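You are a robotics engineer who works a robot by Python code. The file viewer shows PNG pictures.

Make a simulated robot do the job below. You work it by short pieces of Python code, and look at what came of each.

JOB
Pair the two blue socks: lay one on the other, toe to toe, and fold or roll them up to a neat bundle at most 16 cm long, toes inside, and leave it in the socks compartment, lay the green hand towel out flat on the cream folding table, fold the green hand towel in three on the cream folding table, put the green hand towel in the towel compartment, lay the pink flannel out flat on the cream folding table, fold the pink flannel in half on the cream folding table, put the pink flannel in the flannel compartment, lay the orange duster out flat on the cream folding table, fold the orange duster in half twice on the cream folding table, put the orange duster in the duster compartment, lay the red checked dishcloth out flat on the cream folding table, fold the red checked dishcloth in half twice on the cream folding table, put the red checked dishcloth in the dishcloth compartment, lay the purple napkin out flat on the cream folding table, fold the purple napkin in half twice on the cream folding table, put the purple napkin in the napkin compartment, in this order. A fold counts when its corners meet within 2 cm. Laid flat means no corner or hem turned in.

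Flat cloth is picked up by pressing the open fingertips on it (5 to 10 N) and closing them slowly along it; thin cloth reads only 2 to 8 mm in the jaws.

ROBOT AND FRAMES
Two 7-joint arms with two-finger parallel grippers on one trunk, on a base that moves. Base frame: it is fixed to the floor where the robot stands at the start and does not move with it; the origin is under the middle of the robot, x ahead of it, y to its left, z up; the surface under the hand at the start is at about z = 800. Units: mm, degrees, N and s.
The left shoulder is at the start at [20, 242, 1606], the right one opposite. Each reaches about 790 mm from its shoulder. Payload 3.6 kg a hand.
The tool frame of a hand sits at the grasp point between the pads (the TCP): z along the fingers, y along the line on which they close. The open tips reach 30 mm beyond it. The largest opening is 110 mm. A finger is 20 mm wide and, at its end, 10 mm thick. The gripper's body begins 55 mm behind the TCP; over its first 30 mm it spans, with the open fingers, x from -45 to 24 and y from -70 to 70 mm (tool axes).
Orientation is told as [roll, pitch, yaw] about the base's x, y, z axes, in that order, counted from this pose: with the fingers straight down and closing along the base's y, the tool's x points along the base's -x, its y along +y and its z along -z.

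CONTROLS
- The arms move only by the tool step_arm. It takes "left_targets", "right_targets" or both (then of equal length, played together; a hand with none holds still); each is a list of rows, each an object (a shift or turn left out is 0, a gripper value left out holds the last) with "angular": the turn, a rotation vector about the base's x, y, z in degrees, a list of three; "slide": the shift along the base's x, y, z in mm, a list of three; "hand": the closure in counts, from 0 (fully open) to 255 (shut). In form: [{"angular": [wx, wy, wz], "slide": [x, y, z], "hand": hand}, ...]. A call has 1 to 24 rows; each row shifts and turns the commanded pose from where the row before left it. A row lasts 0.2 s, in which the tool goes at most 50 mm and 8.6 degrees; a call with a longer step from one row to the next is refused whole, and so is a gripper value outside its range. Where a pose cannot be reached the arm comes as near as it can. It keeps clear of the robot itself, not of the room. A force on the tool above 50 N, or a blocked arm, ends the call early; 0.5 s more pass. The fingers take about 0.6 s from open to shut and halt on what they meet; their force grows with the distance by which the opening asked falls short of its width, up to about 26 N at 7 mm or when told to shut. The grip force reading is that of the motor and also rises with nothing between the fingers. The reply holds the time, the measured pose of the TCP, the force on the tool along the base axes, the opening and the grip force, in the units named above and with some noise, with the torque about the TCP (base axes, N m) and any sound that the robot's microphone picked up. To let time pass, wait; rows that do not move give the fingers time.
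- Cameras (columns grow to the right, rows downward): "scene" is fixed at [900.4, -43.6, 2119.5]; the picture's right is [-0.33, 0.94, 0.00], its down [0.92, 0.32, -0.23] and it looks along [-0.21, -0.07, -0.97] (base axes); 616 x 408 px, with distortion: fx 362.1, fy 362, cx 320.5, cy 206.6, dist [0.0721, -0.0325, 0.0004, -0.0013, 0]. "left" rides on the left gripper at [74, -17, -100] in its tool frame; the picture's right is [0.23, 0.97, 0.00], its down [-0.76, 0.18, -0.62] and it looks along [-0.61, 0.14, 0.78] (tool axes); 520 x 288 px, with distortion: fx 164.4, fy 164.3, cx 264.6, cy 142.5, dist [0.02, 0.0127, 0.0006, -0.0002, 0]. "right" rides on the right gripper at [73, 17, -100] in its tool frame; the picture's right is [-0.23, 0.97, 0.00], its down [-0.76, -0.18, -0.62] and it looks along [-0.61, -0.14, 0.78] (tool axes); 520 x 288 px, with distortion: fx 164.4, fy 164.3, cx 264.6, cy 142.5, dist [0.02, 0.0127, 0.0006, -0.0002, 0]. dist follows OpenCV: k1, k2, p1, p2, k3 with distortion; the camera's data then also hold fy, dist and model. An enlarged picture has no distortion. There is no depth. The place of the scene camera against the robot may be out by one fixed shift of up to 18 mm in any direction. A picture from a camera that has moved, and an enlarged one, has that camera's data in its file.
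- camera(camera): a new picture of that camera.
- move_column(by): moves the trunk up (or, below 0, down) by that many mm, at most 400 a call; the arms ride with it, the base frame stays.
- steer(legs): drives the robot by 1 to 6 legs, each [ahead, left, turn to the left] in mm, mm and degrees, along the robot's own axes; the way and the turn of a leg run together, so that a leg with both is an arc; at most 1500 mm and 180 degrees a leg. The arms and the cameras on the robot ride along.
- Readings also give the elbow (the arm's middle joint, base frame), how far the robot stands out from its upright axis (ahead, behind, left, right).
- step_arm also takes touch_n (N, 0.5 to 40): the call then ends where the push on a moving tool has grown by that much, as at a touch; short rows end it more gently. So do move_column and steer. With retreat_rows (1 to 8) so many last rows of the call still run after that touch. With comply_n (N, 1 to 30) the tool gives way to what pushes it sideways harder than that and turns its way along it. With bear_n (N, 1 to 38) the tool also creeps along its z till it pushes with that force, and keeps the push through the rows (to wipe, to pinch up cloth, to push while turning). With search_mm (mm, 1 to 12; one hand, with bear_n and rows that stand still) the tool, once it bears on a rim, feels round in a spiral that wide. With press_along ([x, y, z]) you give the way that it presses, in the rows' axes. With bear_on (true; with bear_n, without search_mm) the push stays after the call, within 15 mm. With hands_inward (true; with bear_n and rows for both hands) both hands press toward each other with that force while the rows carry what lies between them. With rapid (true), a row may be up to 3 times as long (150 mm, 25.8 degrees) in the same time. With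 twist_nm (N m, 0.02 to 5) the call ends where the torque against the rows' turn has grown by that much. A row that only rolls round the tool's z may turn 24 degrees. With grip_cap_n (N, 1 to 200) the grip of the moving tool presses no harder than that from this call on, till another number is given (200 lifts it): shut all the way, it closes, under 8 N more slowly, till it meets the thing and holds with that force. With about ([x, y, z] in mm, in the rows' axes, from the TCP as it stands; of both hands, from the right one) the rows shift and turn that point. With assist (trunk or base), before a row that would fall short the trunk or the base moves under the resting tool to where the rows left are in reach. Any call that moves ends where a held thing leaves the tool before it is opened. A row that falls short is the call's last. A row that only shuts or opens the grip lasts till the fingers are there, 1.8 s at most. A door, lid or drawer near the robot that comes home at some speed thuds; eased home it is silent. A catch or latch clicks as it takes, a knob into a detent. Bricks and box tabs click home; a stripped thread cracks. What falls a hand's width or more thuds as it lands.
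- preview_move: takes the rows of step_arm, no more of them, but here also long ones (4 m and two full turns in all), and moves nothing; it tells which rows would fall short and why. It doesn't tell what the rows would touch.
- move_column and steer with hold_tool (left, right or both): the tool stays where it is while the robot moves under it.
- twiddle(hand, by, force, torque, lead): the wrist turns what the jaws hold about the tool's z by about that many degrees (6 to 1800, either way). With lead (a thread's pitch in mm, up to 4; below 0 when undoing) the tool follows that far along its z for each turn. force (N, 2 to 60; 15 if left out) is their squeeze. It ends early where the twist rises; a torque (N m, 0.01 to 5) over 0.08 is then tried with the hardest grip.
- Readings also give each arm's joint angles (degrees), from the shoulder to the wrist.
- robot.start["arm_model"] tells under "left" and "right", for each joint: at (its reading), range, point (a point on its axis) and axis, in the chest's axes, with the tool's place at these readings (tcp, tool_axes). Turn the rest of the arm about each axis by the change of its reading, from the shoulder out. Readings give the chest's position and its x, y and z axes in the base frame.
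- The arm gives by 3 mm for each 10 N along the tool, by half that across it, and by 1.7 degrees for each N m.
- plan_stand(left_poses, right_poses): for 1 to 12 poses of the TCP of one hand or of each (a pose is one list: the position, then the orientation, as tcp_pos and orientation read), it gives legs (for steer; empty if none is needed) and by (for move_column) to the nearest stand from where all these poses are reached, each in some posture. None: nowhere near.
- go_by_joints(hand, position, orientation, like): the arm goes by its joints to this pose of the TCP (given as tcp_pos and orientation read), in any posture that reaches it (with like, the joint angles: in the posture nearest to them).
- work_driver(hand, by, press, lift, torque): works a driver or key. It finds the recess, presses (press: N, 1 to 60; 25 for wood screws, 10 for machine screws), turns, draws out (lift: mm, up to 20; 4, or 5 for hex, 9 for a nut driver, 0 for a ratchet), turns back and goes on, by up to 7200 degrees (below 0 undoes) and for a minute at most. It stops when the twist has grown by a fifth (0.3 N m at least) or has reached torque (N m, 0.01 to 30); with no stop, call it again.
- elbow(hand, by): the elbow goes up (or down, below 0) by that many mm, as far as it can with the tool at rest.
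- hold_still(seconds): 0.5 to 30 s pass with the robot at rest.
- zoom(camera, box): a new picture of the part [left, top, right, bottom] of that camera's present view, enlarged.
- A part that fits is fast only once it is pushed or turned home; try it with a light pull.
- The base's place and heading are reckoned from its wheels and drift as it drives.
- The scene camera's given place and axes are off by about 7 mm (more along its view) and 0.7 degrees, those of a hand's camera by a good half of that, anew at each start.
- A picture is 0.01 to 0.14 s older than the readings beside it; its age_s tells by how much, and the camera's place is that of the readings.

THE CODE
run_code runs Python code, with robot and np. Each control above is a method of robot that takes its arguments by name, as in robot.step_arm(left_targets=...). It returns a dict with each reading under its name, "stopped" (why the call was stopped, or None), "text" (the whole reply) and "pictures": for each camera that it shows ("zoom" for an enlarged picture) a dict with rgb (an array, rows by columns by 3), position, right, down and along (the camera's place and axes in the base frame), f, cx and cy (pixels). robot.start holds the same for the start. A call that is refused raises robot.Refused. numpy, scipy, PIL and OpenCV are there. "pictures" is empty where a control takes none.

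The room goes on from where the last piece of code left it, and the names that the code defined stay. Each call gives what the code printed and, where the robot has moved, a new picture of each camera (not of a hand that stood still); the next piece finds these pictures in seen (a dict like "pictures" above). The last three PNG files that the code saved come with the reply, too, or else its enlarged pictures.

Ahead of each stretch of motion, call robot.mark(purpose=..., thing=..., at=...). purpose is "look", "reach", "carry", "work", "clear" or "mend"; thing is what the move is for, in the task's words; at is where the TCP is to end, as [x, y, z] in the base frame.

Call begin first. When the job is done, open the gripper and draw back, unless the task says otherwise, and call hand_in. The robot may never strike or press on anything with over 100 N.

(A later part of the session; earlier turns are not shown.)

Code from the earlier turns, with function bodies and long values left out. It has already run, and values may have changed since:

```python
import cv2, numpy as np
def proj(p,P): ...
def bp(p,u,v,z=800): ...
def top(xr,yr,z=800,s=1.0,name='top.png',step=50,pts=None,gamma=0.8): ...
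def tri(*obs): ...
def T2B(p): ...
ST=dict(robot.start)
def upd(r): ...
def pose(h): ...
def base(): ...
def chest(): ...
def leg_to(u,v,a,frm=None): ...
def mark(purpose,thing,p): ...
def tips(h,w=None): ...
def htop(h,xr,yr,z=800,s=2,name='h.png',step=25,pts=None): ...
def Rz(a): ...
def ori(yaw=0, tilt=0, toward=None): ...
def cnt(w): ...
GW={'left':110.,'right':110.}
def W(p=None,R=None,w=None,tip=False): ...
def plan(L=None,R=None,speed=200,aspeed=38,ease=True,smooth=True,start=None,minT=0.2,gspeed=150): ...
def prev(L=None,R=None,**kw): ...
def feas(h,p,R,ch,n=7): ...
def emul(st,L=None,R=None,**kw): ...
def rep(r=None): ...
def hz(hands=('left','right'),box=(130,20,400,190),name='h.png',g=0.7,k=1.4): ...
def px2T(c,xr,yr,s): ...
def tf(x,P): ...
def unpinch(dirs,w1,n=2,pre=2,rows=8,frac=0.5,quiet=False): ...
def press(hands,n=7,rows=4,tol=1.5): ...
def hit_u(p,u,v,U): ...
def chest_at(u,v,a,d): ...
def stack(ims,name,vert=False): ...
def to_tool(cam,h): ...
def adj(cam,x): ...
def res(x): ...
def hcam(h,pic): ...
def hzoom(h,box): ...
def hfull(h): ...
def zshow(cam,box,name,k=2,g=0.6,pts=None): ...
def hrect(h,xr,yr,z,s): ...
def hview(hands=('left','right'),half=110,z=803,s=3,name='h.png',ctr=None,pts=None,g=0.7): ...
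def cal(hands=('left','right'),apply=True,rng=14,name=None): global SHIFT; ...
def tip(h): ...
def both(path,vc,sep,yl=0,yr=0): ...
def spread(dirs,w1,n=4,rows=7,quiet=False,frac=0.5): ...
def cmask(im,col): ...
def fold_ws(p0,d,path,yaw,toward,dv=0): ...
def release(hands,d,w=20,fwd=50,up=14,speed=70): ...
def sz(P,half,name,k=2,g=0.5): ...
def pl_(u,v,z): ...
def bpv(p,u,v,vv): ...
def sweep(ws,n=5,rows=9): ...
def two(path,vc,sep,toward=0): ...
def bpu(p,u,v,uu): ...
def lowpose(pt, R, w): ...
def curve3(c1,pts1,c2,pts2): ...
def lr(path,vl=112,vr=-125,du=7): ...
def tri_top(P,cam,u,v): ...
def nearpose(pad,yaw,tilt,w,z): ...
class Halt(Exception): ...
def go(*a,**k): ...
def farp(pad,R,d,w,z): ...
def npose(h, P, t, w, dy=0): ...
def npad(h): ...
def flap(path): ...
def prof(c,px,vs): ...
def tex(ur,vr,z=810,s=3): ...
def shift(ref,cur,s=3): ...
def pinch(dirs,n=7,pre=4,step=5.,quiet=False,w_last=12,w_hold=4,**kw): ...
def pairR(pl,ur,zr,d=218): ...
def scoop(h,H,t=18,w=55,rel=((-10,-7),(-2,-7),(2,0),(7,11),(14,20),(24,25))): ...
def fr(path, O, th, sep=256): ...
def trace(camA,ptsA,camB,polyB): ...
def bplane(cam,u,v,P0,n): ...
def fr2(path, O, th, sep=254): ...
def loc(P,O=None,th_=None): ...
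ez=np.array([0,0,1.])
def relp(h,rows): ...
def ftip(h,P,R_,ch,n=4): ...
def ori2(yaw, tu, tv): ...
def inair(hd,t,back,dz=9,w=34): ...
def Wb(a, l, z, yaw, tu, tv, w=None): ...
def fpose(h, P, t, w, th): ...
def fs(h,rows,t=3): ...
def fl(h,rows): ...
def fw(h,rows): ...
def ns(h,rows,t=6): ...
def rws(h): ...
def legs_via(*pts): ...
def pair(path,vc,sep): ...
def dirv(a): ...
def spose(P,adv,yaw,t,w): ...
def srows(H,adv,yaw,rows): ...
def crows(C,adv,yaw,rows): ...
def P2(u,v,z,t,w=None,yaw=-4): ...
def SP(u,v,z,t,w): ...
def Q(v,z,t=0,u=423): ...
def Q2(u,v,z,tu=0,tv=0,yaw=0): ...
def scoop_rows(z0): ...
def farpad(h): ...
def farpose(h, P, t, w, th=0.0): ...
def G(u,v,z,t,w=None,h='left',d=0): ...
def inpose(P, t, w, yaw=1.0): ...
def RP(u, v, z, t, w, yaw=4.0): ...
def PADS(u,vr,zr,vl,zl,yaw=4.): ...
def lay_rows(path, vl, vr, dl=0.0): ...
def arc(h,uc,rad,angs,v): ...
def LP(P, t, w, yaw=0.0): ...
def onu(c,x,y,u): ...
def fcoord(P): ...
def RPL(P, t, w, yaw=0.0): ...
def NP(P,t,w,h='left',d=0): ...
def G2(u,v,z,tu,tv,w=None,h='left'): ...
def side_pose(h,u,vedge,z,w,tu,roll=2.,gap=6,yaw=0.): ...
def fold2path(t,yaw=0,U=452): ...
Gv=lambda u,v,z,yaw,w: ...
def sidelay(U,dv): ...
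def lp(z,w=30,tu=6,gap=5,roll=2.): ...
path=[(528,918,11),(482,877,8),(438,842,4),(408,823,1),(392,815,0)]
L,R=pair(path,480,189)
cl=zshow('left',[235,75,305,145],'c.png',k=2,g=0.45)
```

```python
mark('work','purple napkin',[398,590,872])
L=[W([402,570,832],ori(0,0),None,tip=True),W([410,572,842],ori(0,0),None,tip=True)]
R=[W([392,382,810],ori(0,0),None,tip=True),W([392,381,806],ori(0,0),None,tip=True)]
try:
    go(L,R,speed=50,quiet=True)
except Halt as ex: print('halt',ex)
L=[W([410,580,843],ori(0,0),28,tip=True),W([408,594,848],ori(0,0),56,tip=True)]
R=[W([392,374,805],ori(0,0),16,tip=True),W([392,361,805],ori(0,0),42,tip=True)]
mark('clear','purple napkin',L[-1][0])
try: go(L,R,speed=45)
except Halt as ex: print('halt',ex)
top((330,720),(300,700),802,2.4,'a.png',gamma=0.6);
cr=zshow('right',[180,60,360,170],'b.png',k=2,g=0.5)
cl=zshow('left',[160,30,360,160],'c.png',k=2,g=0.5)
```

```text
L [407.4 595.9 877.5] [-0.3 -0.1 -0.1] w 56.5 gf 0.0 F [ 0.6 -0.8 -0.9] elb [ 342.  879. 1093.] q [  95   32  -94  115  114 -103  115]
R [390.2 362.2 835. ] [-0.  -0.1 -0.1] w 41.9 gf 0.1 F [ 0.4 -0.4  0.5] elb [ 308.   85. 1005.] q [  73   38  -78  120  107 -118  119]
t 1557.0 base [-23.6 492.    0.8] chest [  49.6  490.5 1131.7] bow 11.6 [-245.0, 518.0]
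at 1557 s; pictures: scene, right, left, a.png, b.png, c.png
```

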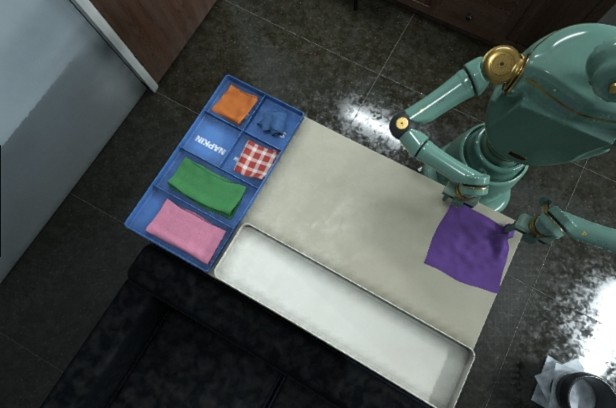

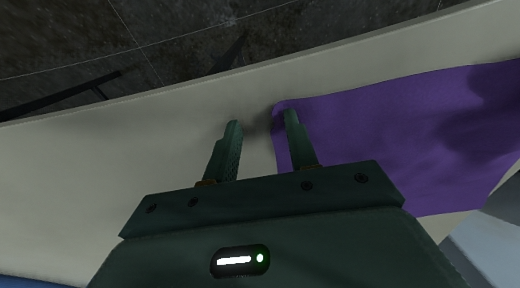

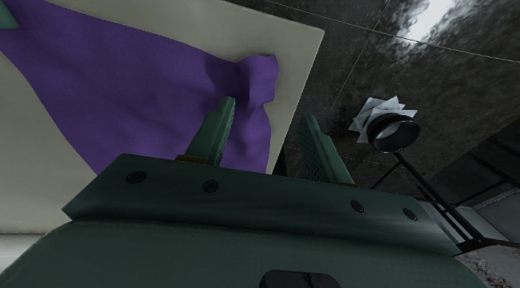

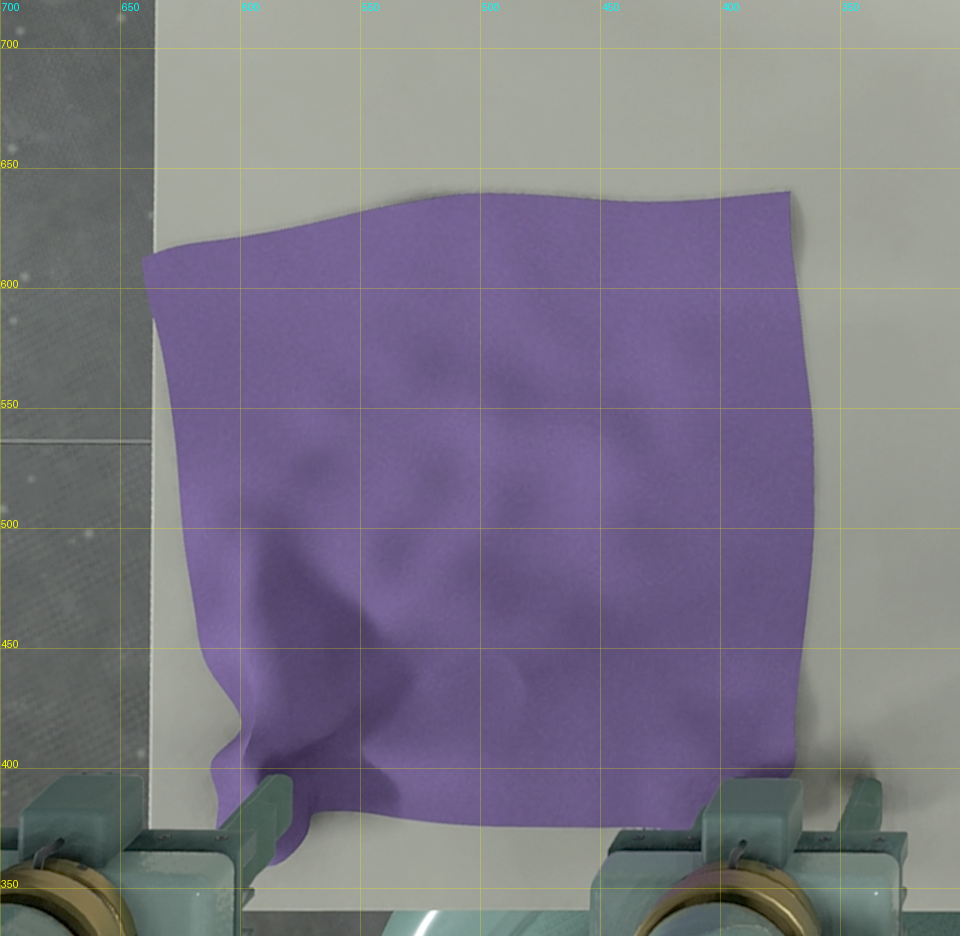

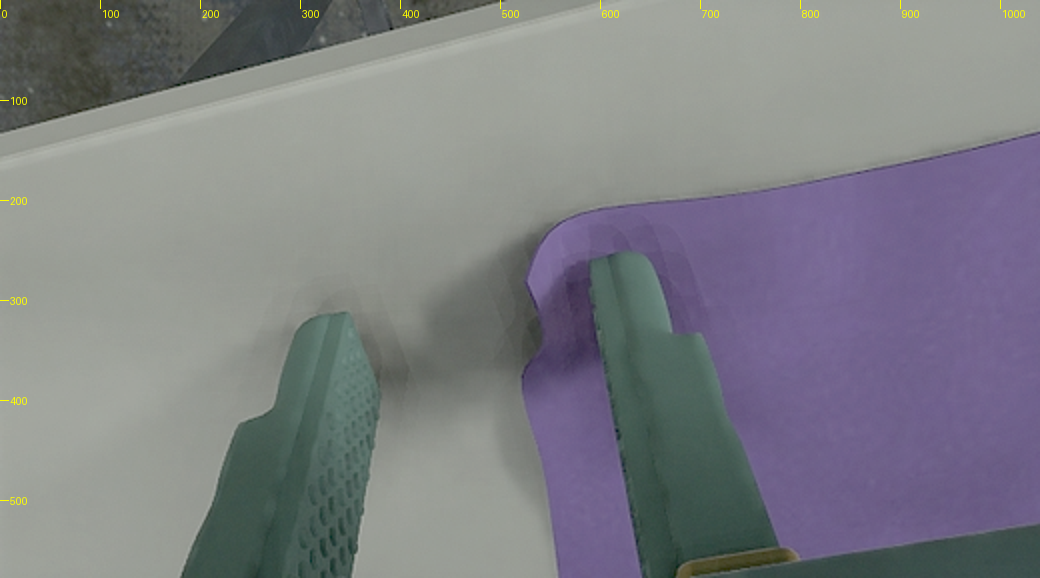

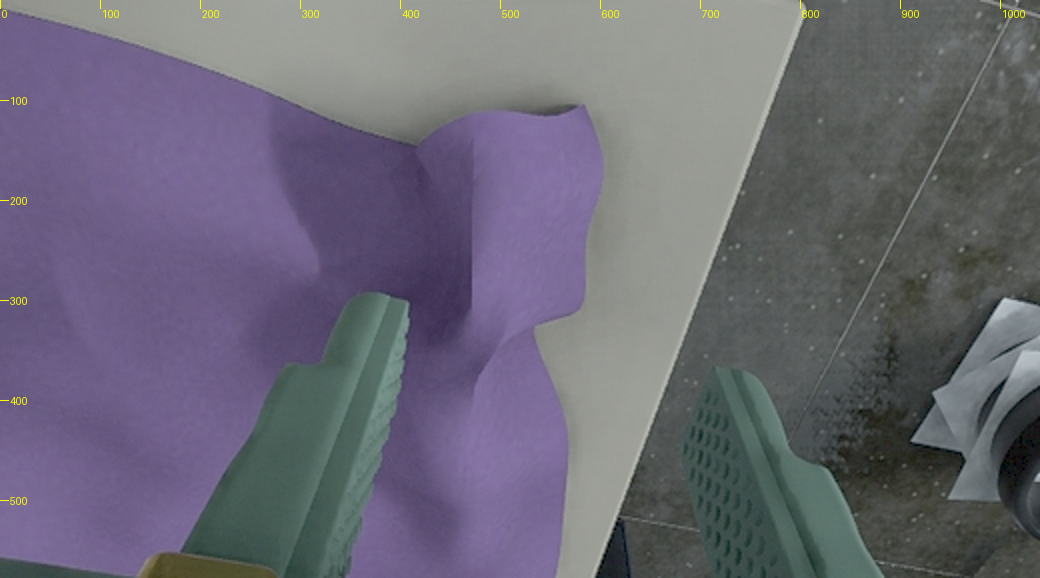

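```python
print(cl['position'],cr['position'])
for z in (802,810,818): print(z,[bp(cl,*p,z)[:2].round(0).tolist() for p in ((583,104),(603,170),(585,240),(580,310),(534,326),(473,140),(473,305),(415,145))])
print(bp(cl,800,15,801),bp(cl,630,480,801))
for z in (802,810,818): print(z,[bp(cr,*p,z)[:2].round(0).tolist() for p in ((600,210),(545,235),(527,280),(542,330),(523,375),(550,500))])
cs=sz([390,598,808],11,'a.png',g=0.5)
cl2=zshow('left',[230,40,300,115],'c.png',k=2,g=0.45)
cs2=sz([395,372,808],9,'b.png',g=0.5)
```

```text
[338.1 578.3 973.4] [310.3 381.  935.6]
802 [[367.0, 594.0], [379.0, 601.0], [395.0, 601.0], [412.0, 605.0], [418.0, 595.0], [379.0, 572.0], [416.0, 579.0], [383.0, 560.0]]
810 [[366.0, 593.0], [377.0, 600.0], [392.0, 600.0], [408.0, 604.0], [415.0, 594.0], [377.0, 573.0], [413.0, 579.0], [381.0, 561.0]]
818 [[365.0, 592.0], [375.0, 599.0], [389.0, 599.0], [405.0, 602.0], [411.0, 593.0], [376.0, 573.0], [409.0, 579.0], [379.0, 562.0]]
[342.9 631.2 801. ] [460.2 632.9 801. ]
802 [[373.0, 385.0], [375.0, 375.0], [383.0, 370.0], [393.0, 371.0], [402.0, 366.0], [435.0, 365.0]]
810 [[369.0, 384.0], [371.0, 375.0], [379.0, 371.0], [388.0, 372.0], [397.0, 367.0], [427.0, 365.0]]
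818 [[366.0, 384.0], [368.0, 376.0], [374.0, 372.0], [383.0, 372.0], [391.0, 367.0], [420.0, 366.0]]
at 1557 s; pictures: a.png, c.png, b.png
```

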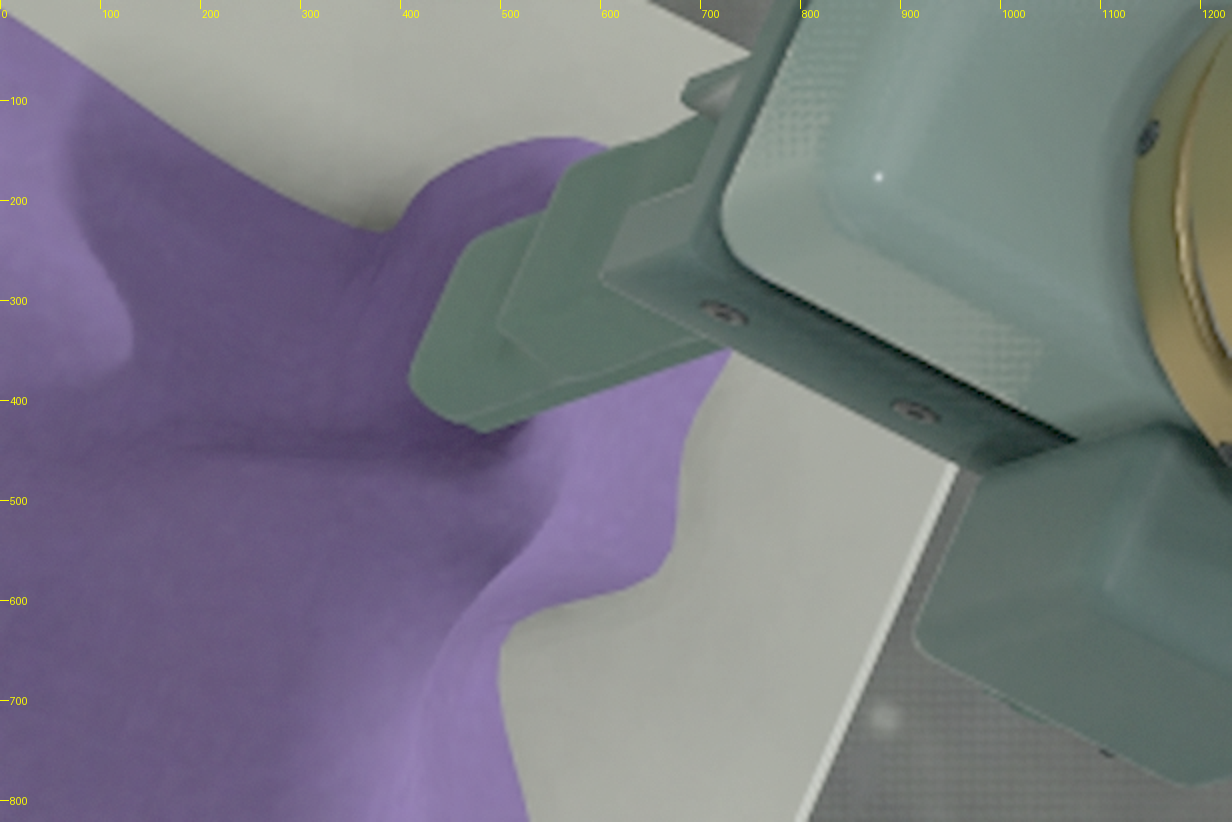

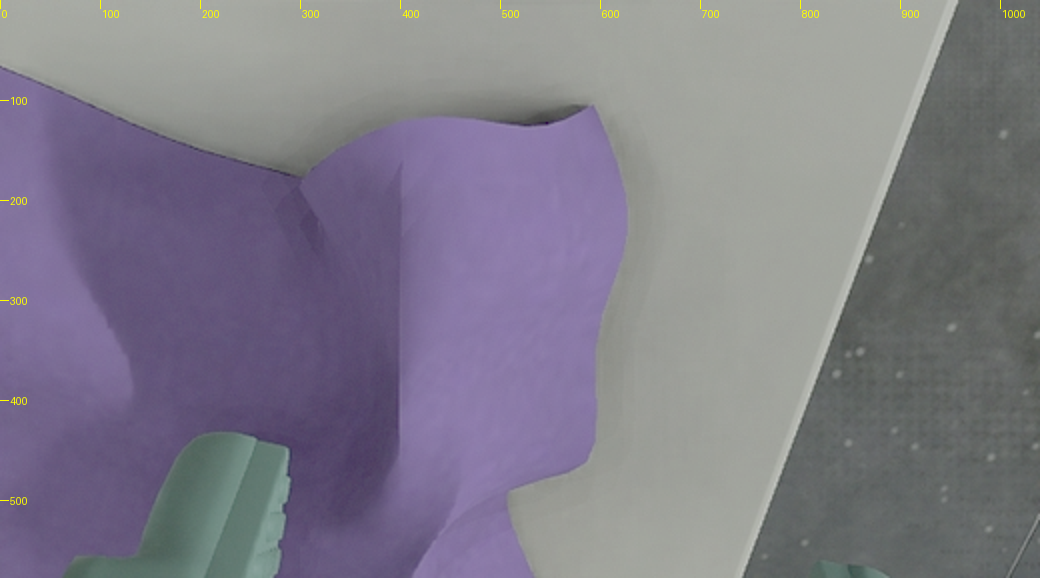

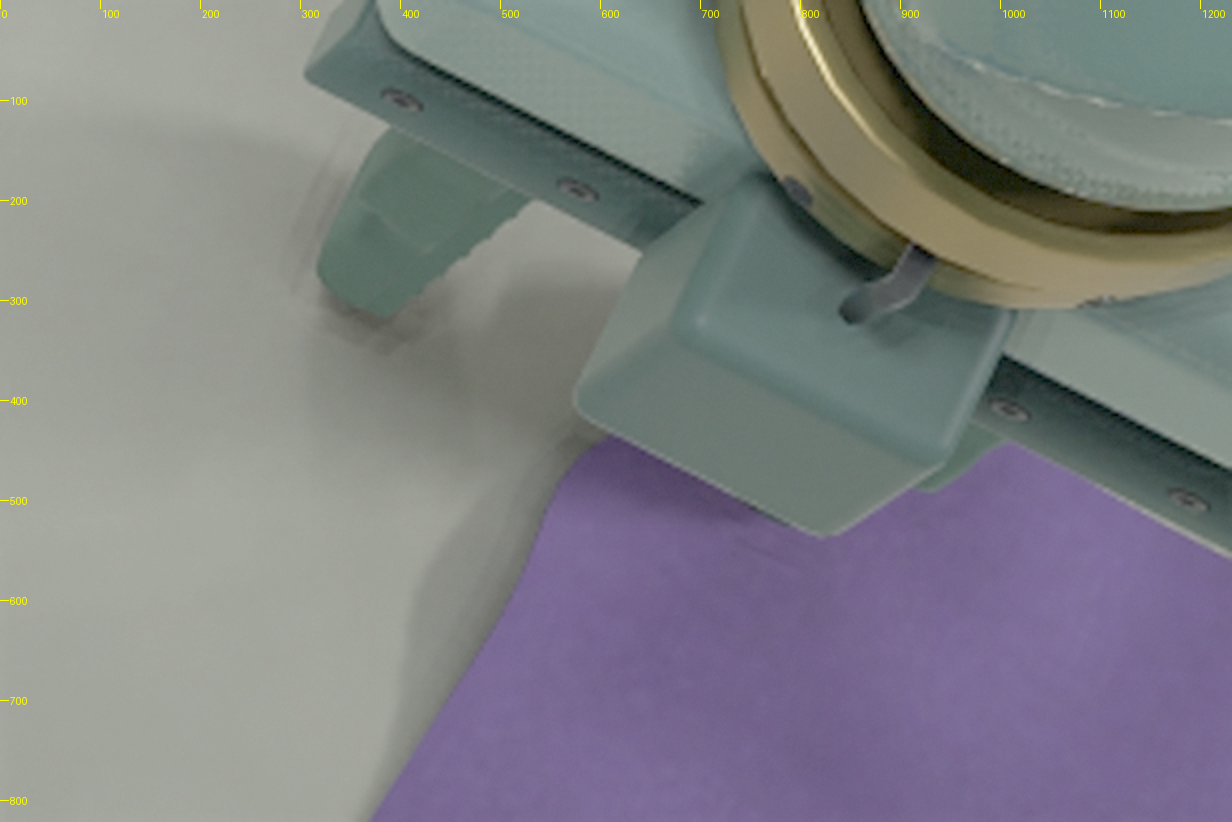

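```python
print(proj(hcam('right',robot.camera(camera='right')['pictures']['right']),np.array([370,590,808.])))
cr=zshow('right',[450,30,520,100],'b.png',k=2,g=0.45)
cl2=zshow('left',[245,45,285,75],'c.png',k=2,g=0.35)
```

```text
(array([720.4,  -8.4]), np.float64(106.38741320538841))
at 1557 s; pictures: b.png, c.png
```

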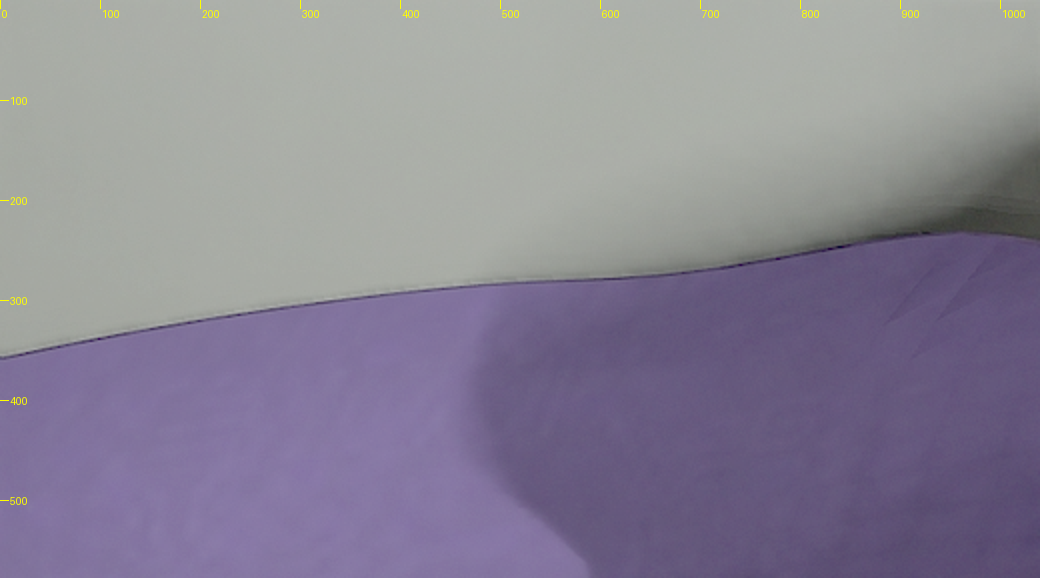

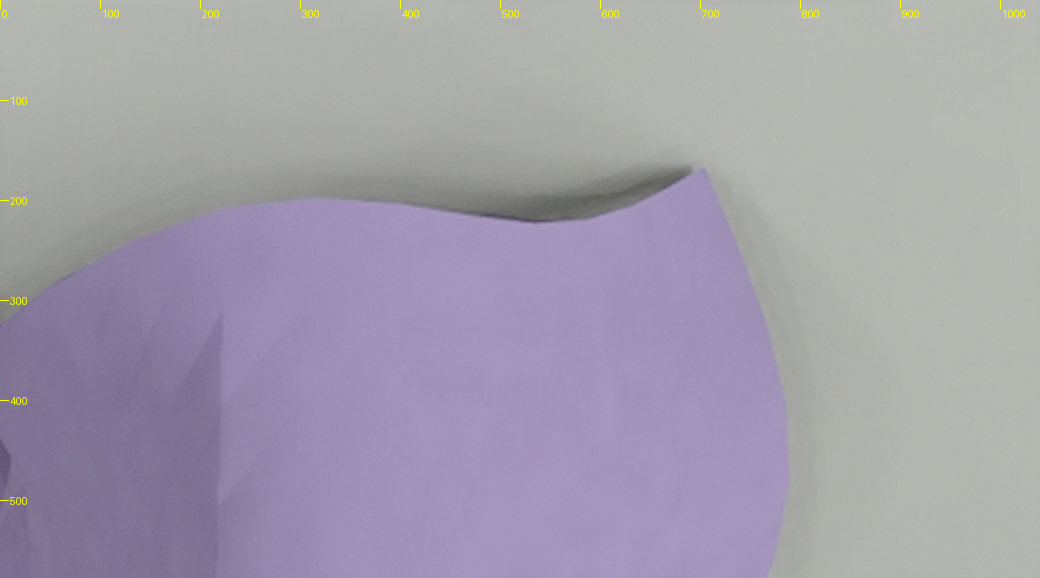

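```python
cl3=zshow('left',[230,40,300,115],None,k=2,g=0.45)
print('base',tri((cl3,300,177),(cs,388,230)))
print('notch',tri((cl3,510,490),(cs,510,622)),tri((cl3,588,462),(cs,660,570)))
for a in ((380,128),(430,118),(480,122),(520,126)):
    best=min(((tri((cl3,*a),(cs,*b))[1][0],b) for b in ((420,188),(450,167),(480,152),(520,140),(560,137),(590,142),(605,148))))
    print(a,best,tri((cl3,*a),(cs,*best[1]))[0])
```

```text
base (array([382.5, 564.1, 811.8]), array([3.1, 3.1]))
notch (array([417.2, 596.4, 805.7]), array([1.8, 1.8])) (array([406.9, 605.2, 814.7]), array([2.3, 2.3]))
(380, 128) (np.float64(0.3342782088162657), (450, 167)) [373.7 570.1 811.4]
(430, 118) (np.float64(0.32622576821944427), (560, 137)) [369.1 575.7 822.7]
(480, 122) (np.float64(0.10072956206043393), (605, 148)) [368.1 580.8 823. ]
(520, 126) (np.float64(1.6000230745558324), (605, 148)) [367.3 583.7 819.4]
at 1557 s; pictures: 4596_zoom.png
```

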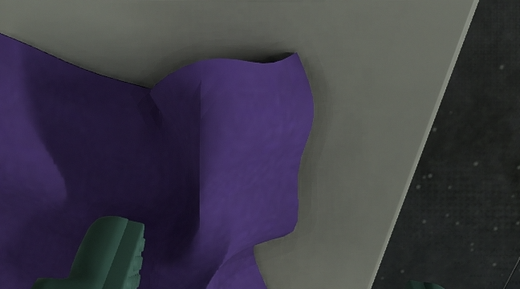

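```python
yw=18.;t_=dirv(yw);n_=dirv(yw+90);T0=np.array([367,594,0.])
def LF(a,z,w=44,b=10): return W(T0+t_*b-n_*a-n_*w/2+ez*z,ori(yw,0),w,tip=True)
L=[LF(8,838),LF(9,823),LF(15,814),LF(19,807),LF(20,803.5)]
pr=tip('right')
R=[W(pr+[-1,-2,0],ori(0,0),42,tip=True),W([388,356,805],ori(0,0),42,tip=True),W([386,350,804.5],ori(0,0),42,tip=True),W([385,345,804.5],ori(0,0),42,tip=True),W([385,344,803.5],ori(0,0),42,tip=True)]
mark('work','purple napkin',L[-1][0])
go(L,R,speed=45,quiet=True)
r=press(['left','right'],n=3,rows=2);rep(r)
print(tips('left')[:,:2].mean(1),tips('right')[:,:2].mean(1))
cr=zshow('right',[190,70,350,170],'b.png',k=2,g=0.5)
cl=zshow('left',[200,60,370,170],'c.png',k=2,g=0.5)
top((330,720),(300,700),802,2.4,'a.png',gamma=0.6);
```

```text
L [388.2 557.  831.2] [ 0.3  0.2 18. ] w 44.1 gf 0.1 F [-0.7  1.2  3.5] elb [ 356.  838. 1072.] q [ 92  24 -99 112 107 -98 137]
R [385.6 343.9 832.3] [ 0.2 -0.3 -0. ] w 42.0 gf 0.1 F [-0.1  0.2  3.6] elb [ 300.   66. 1006.] q [  72   41  -77  122  106 -117  117]
t 1560.9 base [-23.6 491.9   0.8] chest [  50.3  489.7 1130.6] bow 11.7 [-245.0, 518.0]
[[394.9 536.2 801.1]
 [381.2 578.1 801.3]] [[385.7 323.  802.2]
 [385.7 365.  802.4]]
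at 1561 s; pictures: scene, right, left, b.png, c.png, a.png
```

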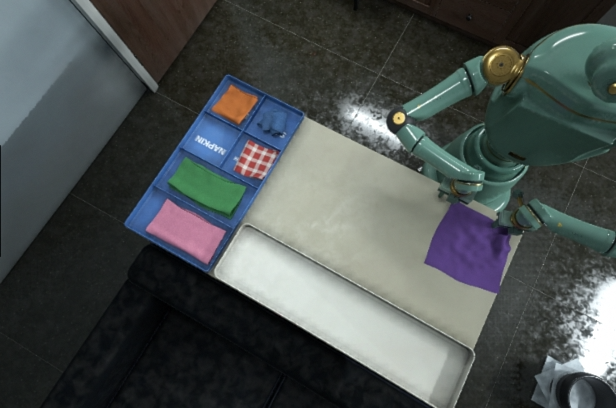

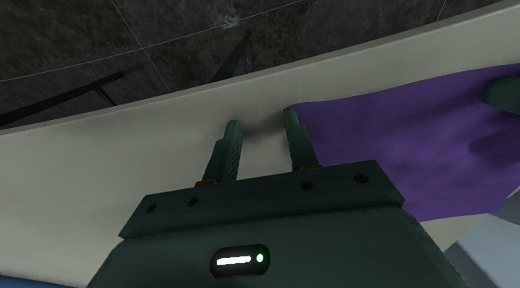

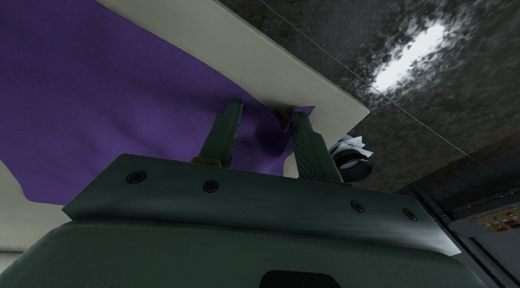

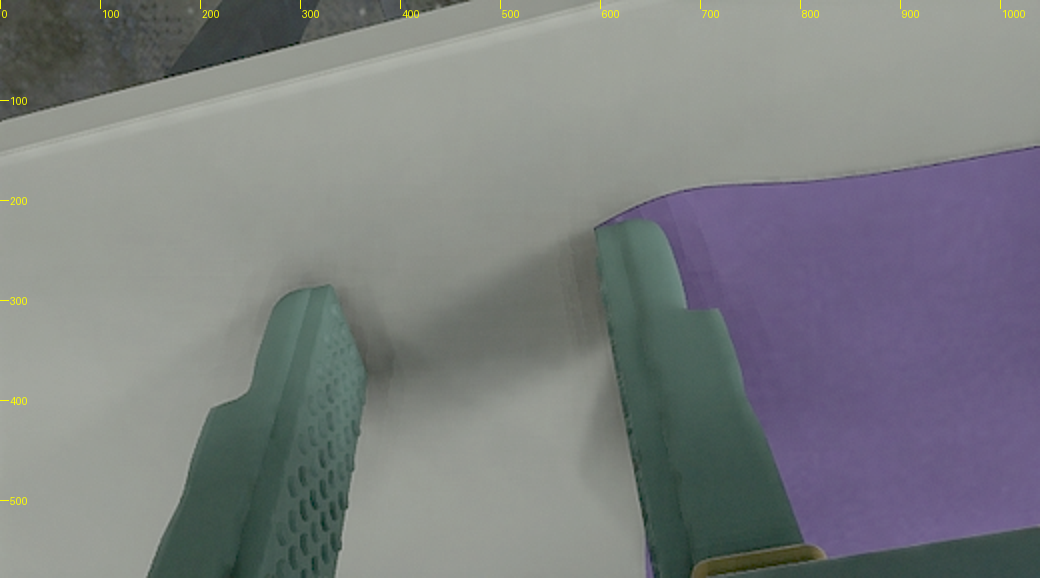

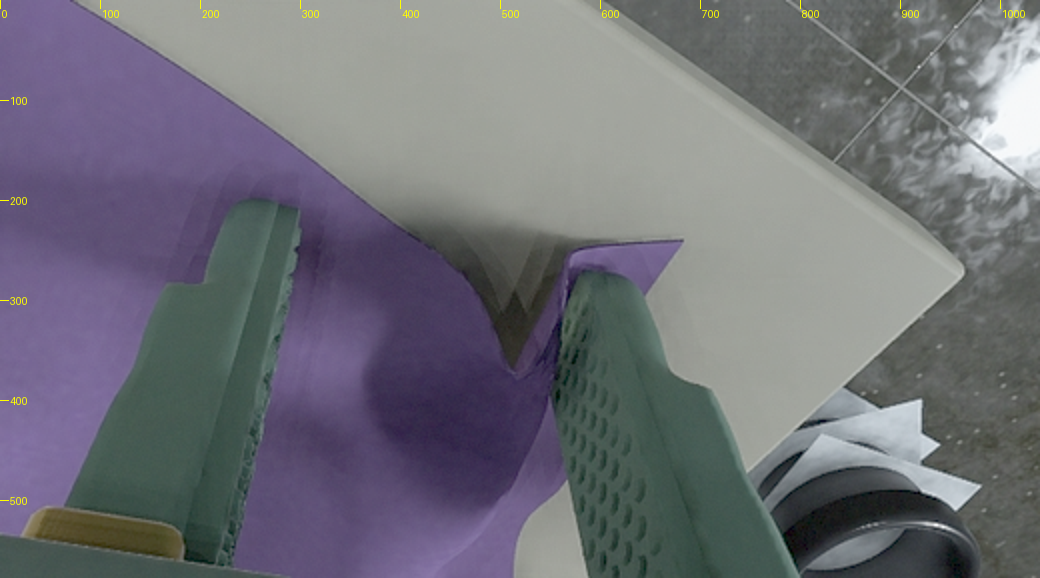

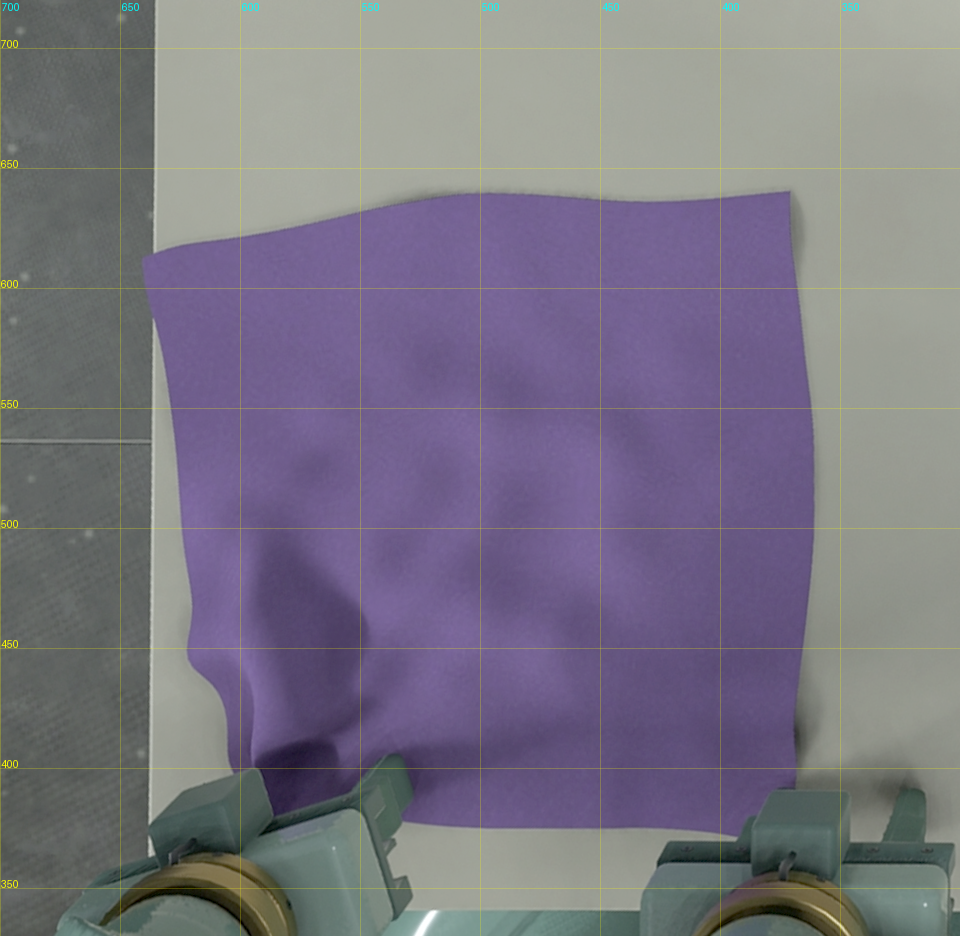

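```python
N=7;w0=ST['left_grip_width'];dw=28
d=n_*dw/2+np.array([-5,2,0])
rows=[{'hand':cnt(w0+dw*(i+1)/N),'slide':[float(x) for x in T2B(d/N)]} for i in range(N)]
mark('work','purple napkin',pose('left')[0]+d)
r=upd(robot.step_arm(left_targets=rows,bear_n=3));GW['left']=w0+dw;rep(r)
cl=zshow('left',[180,50,400,180],'c.png',k=2,g=0.5)
top((330,720),(300,700),802,2.4,'a.png',gamma=0.6);
```

```text
L [379.4 571.3 831.6] [ 0.2  0.2 18.1] w 72.4 gf 0.6 F [-0.1 -0.   4.1] elb [ 351.  854. 1073.] q [ 92  28 -99 116 106 -98 138]
R [385.7 343.8 832.2] [ 0.2 -0.3 -0. ] w 42.0 gf 0.0 F [-0.6 -0.4  3.6] elb [ 300.   66. 1006.] q [  72   41  -77  122  106 -117  117]
t 1562.8 base [-23.6 491.9   0.8] chest [  50.5  489.6 1130.6] bow 11.7 [-245.0, 518.0]
at 1563 s; pictures: scene, left, c.png, a.png
```

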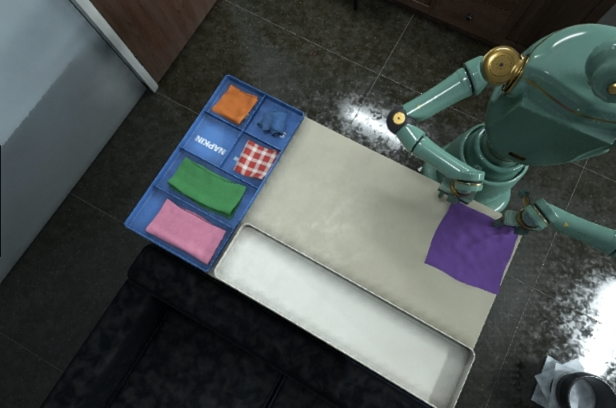

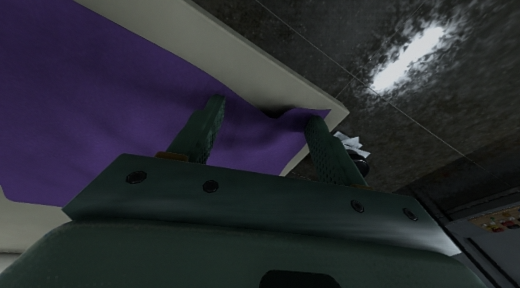

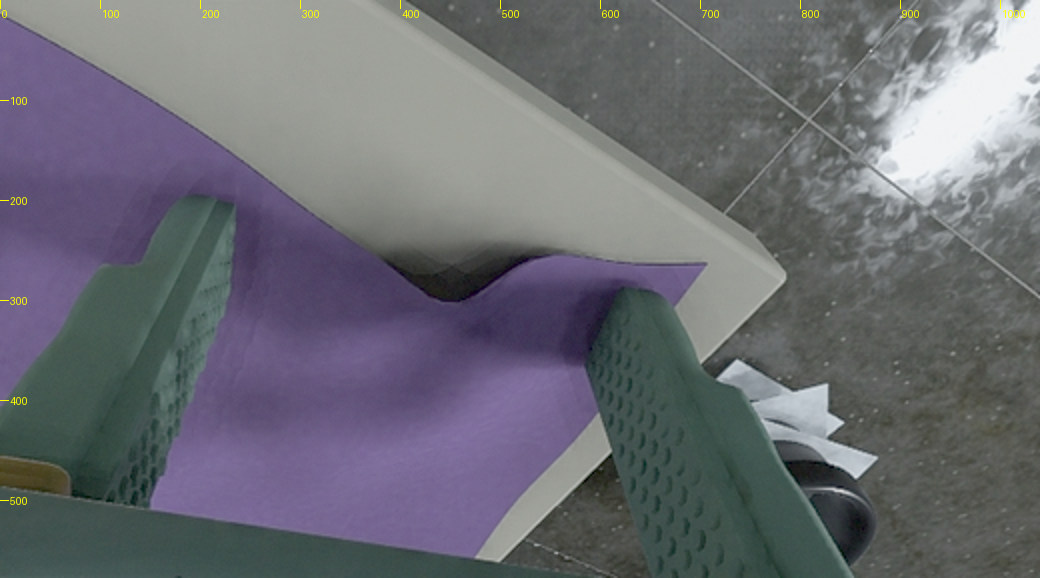

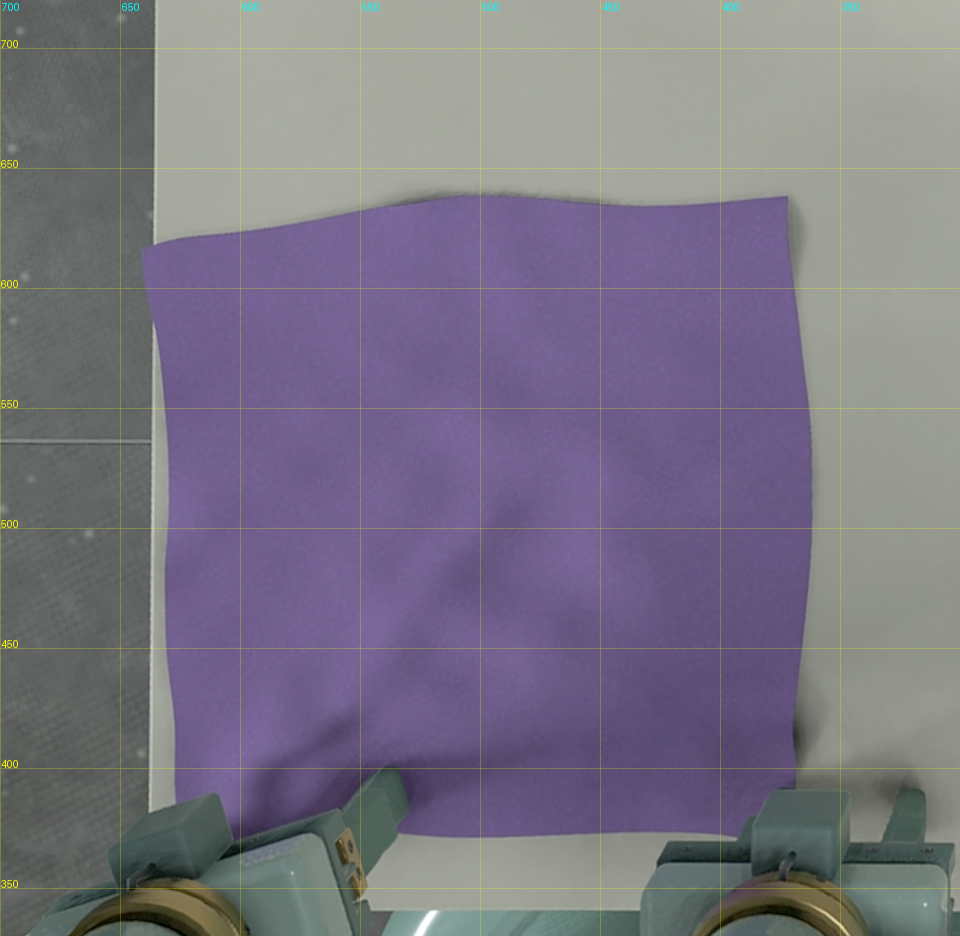

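```python
N=4;w0=ST['left_grip_width'];dw=7
dl=np.array([1,-8.5,0]);dr=np.array([0,-13,0])
rl=[{'hand':cnt(w0+dw*(i+1)/N),'slide':[float(x) for x in T2B(dl/N)]} for i in range(N)]
rr=[{'slide':[float(x) for x in T2B(dr/N)]} for i in range(N)]
r=upd(robot.step_arm(left_targets=rl,right_targets=rr,bear_n=3));GW['left']=w0+dw
pl,pr=tip('left'),tip('right')
L=[W(pl+[0,0,16],ori(18,0),76,tip=True),W([440,590,862],ori(-20,0),54,tip=True)]
R=[W(pr+[0,0,16],ori(0,0),42,tip=True),W([450,350,862],ori(35,0),40,tip=True)]
mark('clear','purple napkin',L[-1][0])
go(L,R,speed=130)
top((330,720),(300,700),802,2.4,'a.png',gamma=0.6);
cr=zshow('right',[150,0,450,170],'b.png',k=2,g=0.5)
cl=zshow('left',[100,0,400,170],'c.png',k=2,g=0.5)
```

```text
L [439.1 590.9 891.4] [  0.5   0.2 -20.2] w 54.3 gf 0.0 F [ 0.8 -0.2 -0.1] elb [ 350.  862. 1095.] q [  95   29  -91  108  117 -107   92]
R [450.4 350.3 889.3] [ 0.  -0.1 35. ] w 41.0 gf 0.1 F [ 0.3  0.4 -0.4] elb [ 327.   92. 1032.] q [  79   36  -71  110  119 -126   80]
t 1566.8 base [-23.6 492.    0.8] chest [  50.8  490.7 1131. ] bow 11.6 [-245.0, 518.0]
at 1567 s; pictures: scene, right, left, a.png, b.png, c.png
```

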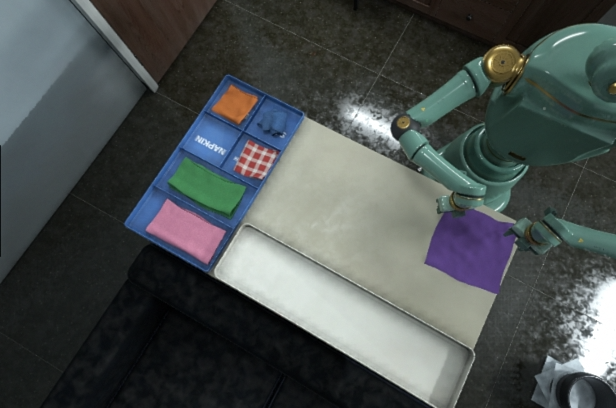

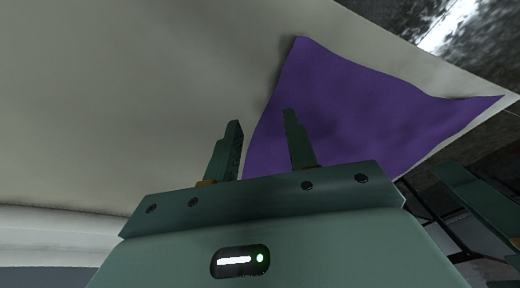

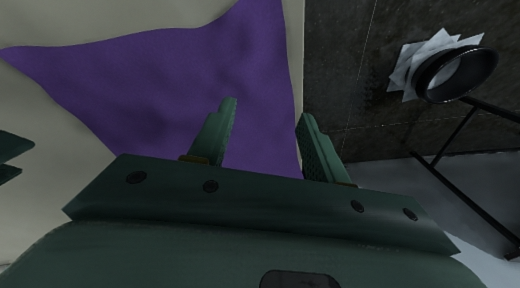

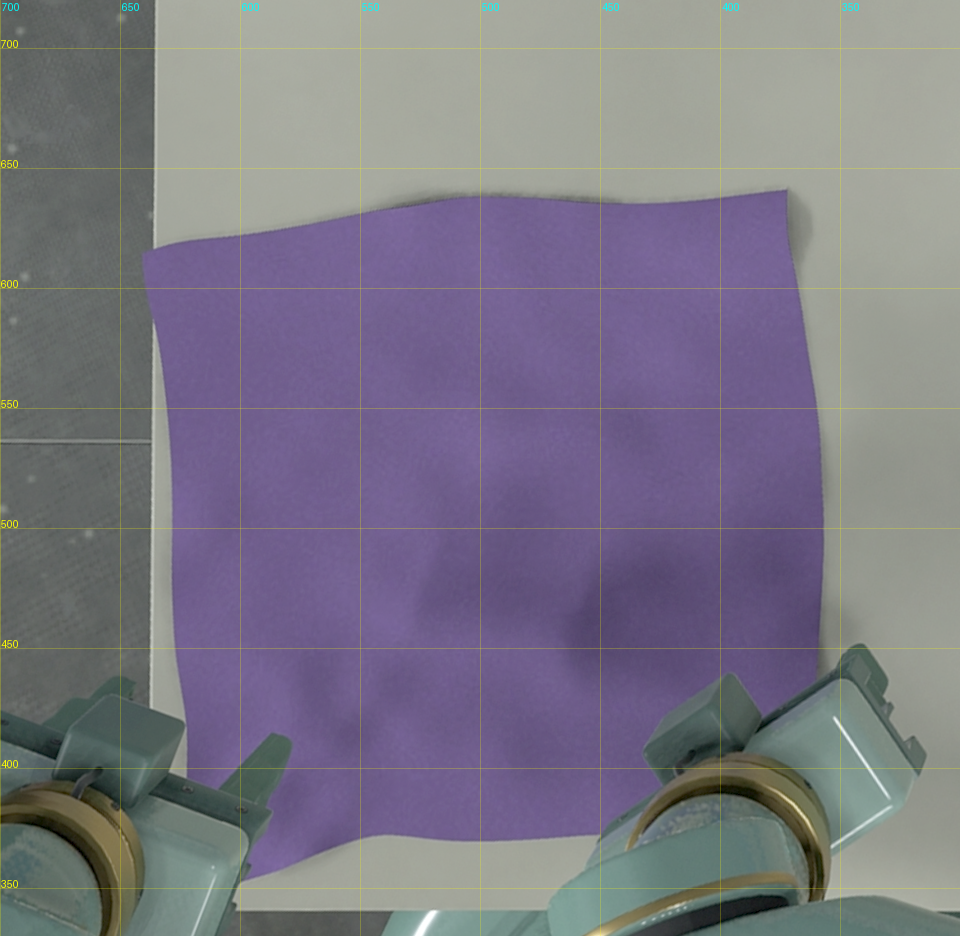

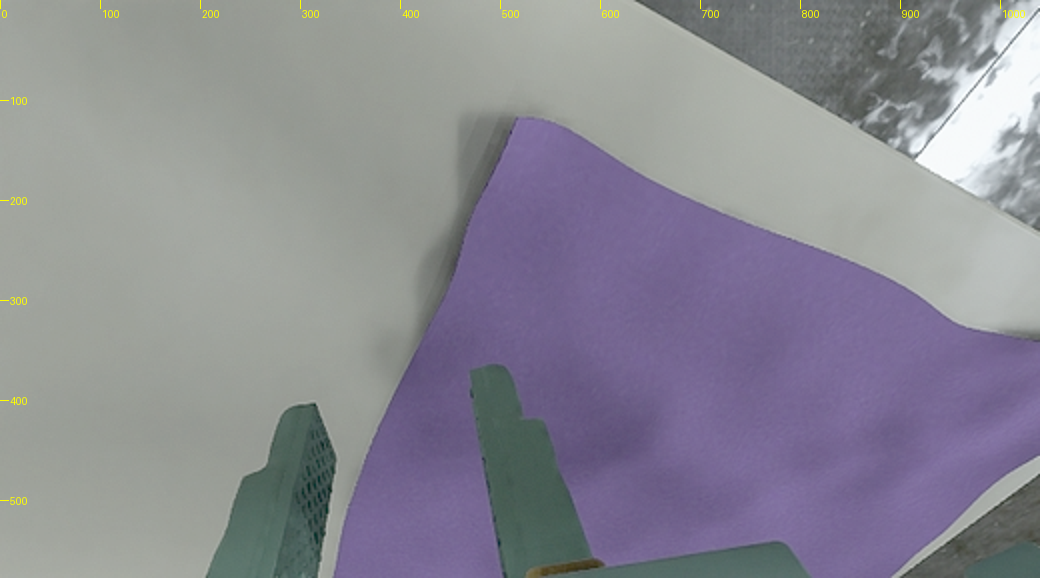

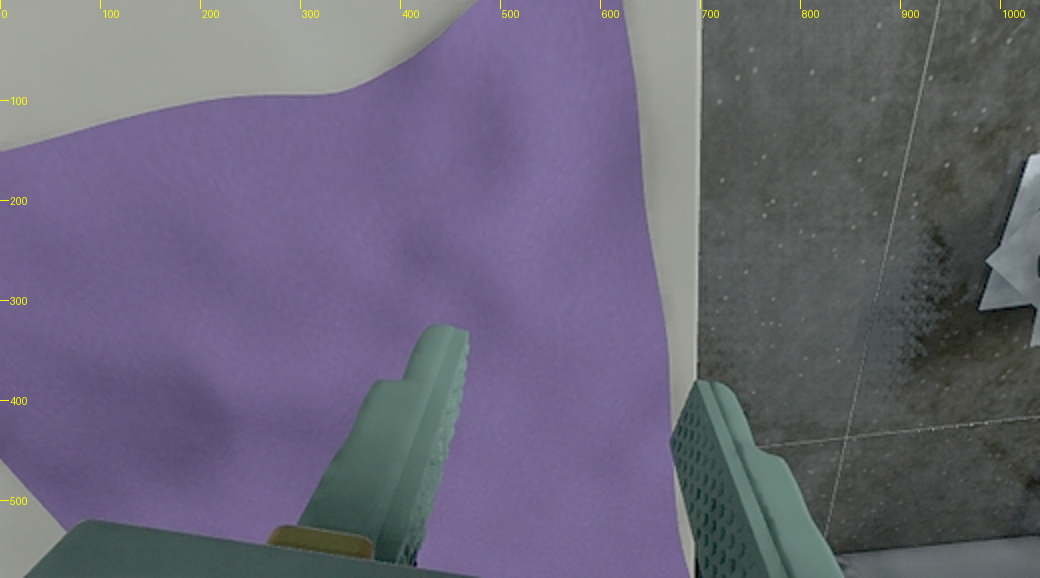

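```python
th=4.;e=dirv(th)
HH={'left':np.array([621,616,0.]),'right':np.array([638,392,0.])}
for t in (-0.5,1,3):
    print(t,prev(fs('left',[(-6,802,34,t)]),fs('right',[(-6,802,34,t)]))[1][:160], '|', prev(fs('left',[(-21,802,34,t)]),fs('right',[(-6,802,34,t)]))[1][:100])
print([k for k in ST if 'torque' in k])
```

```text
-0.5 every row is in reach | every row is in reach
1 every row is in reach | every row is in reach
3 every row is in reach | every row is in reach
['left_ft_torque', 'right_ft_torque']
at 1567 s; pictures: scene
```

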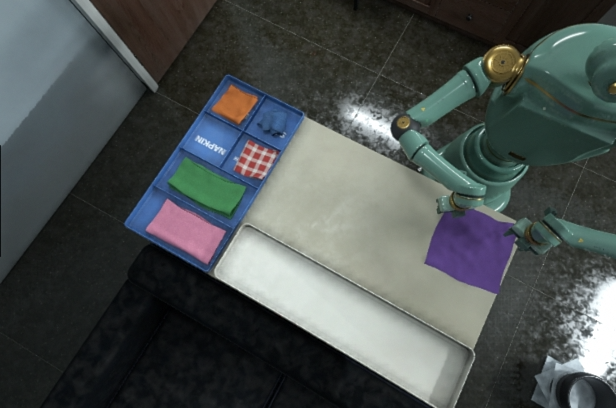

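```python
L=[W([530,605,868],ori(-55,0),42,tip=True)]+fs('left',[(-6,848,34,0.5),(-6,824,34,0.5)])
R=[W([545,372,868],ori(66,0),38,tip=True)]+fs('right',[(-6,848,34,0.5),(-6,824,34,0.5)])
mark('reach','purple napkin',L[-1][0])
go(L,R,speed=190)
cr=zshow('right',[190,40,360,160],'b.png',k=2,g=0.5)
cl=zshow('left',[170,40,340,160],'c.png',k=2,g=0.5)
print(tips('left')[:,:2].mean(1),tips('right')[:,:2].mean(1));print([ST[h+'_ft_torque'] for h in ('left','right')])
```

```text
L [610.8 615.8 852.1] [ -0.7  -0.1 -86. ] w 34.2 gf 0.1 F [ 0.5  0.1 -0.4] elb [ 365.  769. 1050.] q [  85   11  -72   52  105 -112  -12]
R [626.9 389.5 855. ] [ 0.6  0.1 94.4] w 33.7 gf 0.0 F [ 0.3  0.  -0.7] elb [ 372.  259. 1033.] q [  81    3  -53   43   91 -120  -22]
t 1569.5 base [-23.6 491.9   0.8] chest [  51.   490.6 1130.7] bow 11.7 [-245.0, 518.0]
[[593.4 614.5 822.3]
 [627.5 616.9 821.9]] [[643.4 390.7 824.8]
 [609.8 388.1 825.2]]
[[-0.01, 0.0, -0.02], [-0.03, -0.04, 0.02]]
at 1569 s; pictures: scene, right, left, b.png, c.png
```

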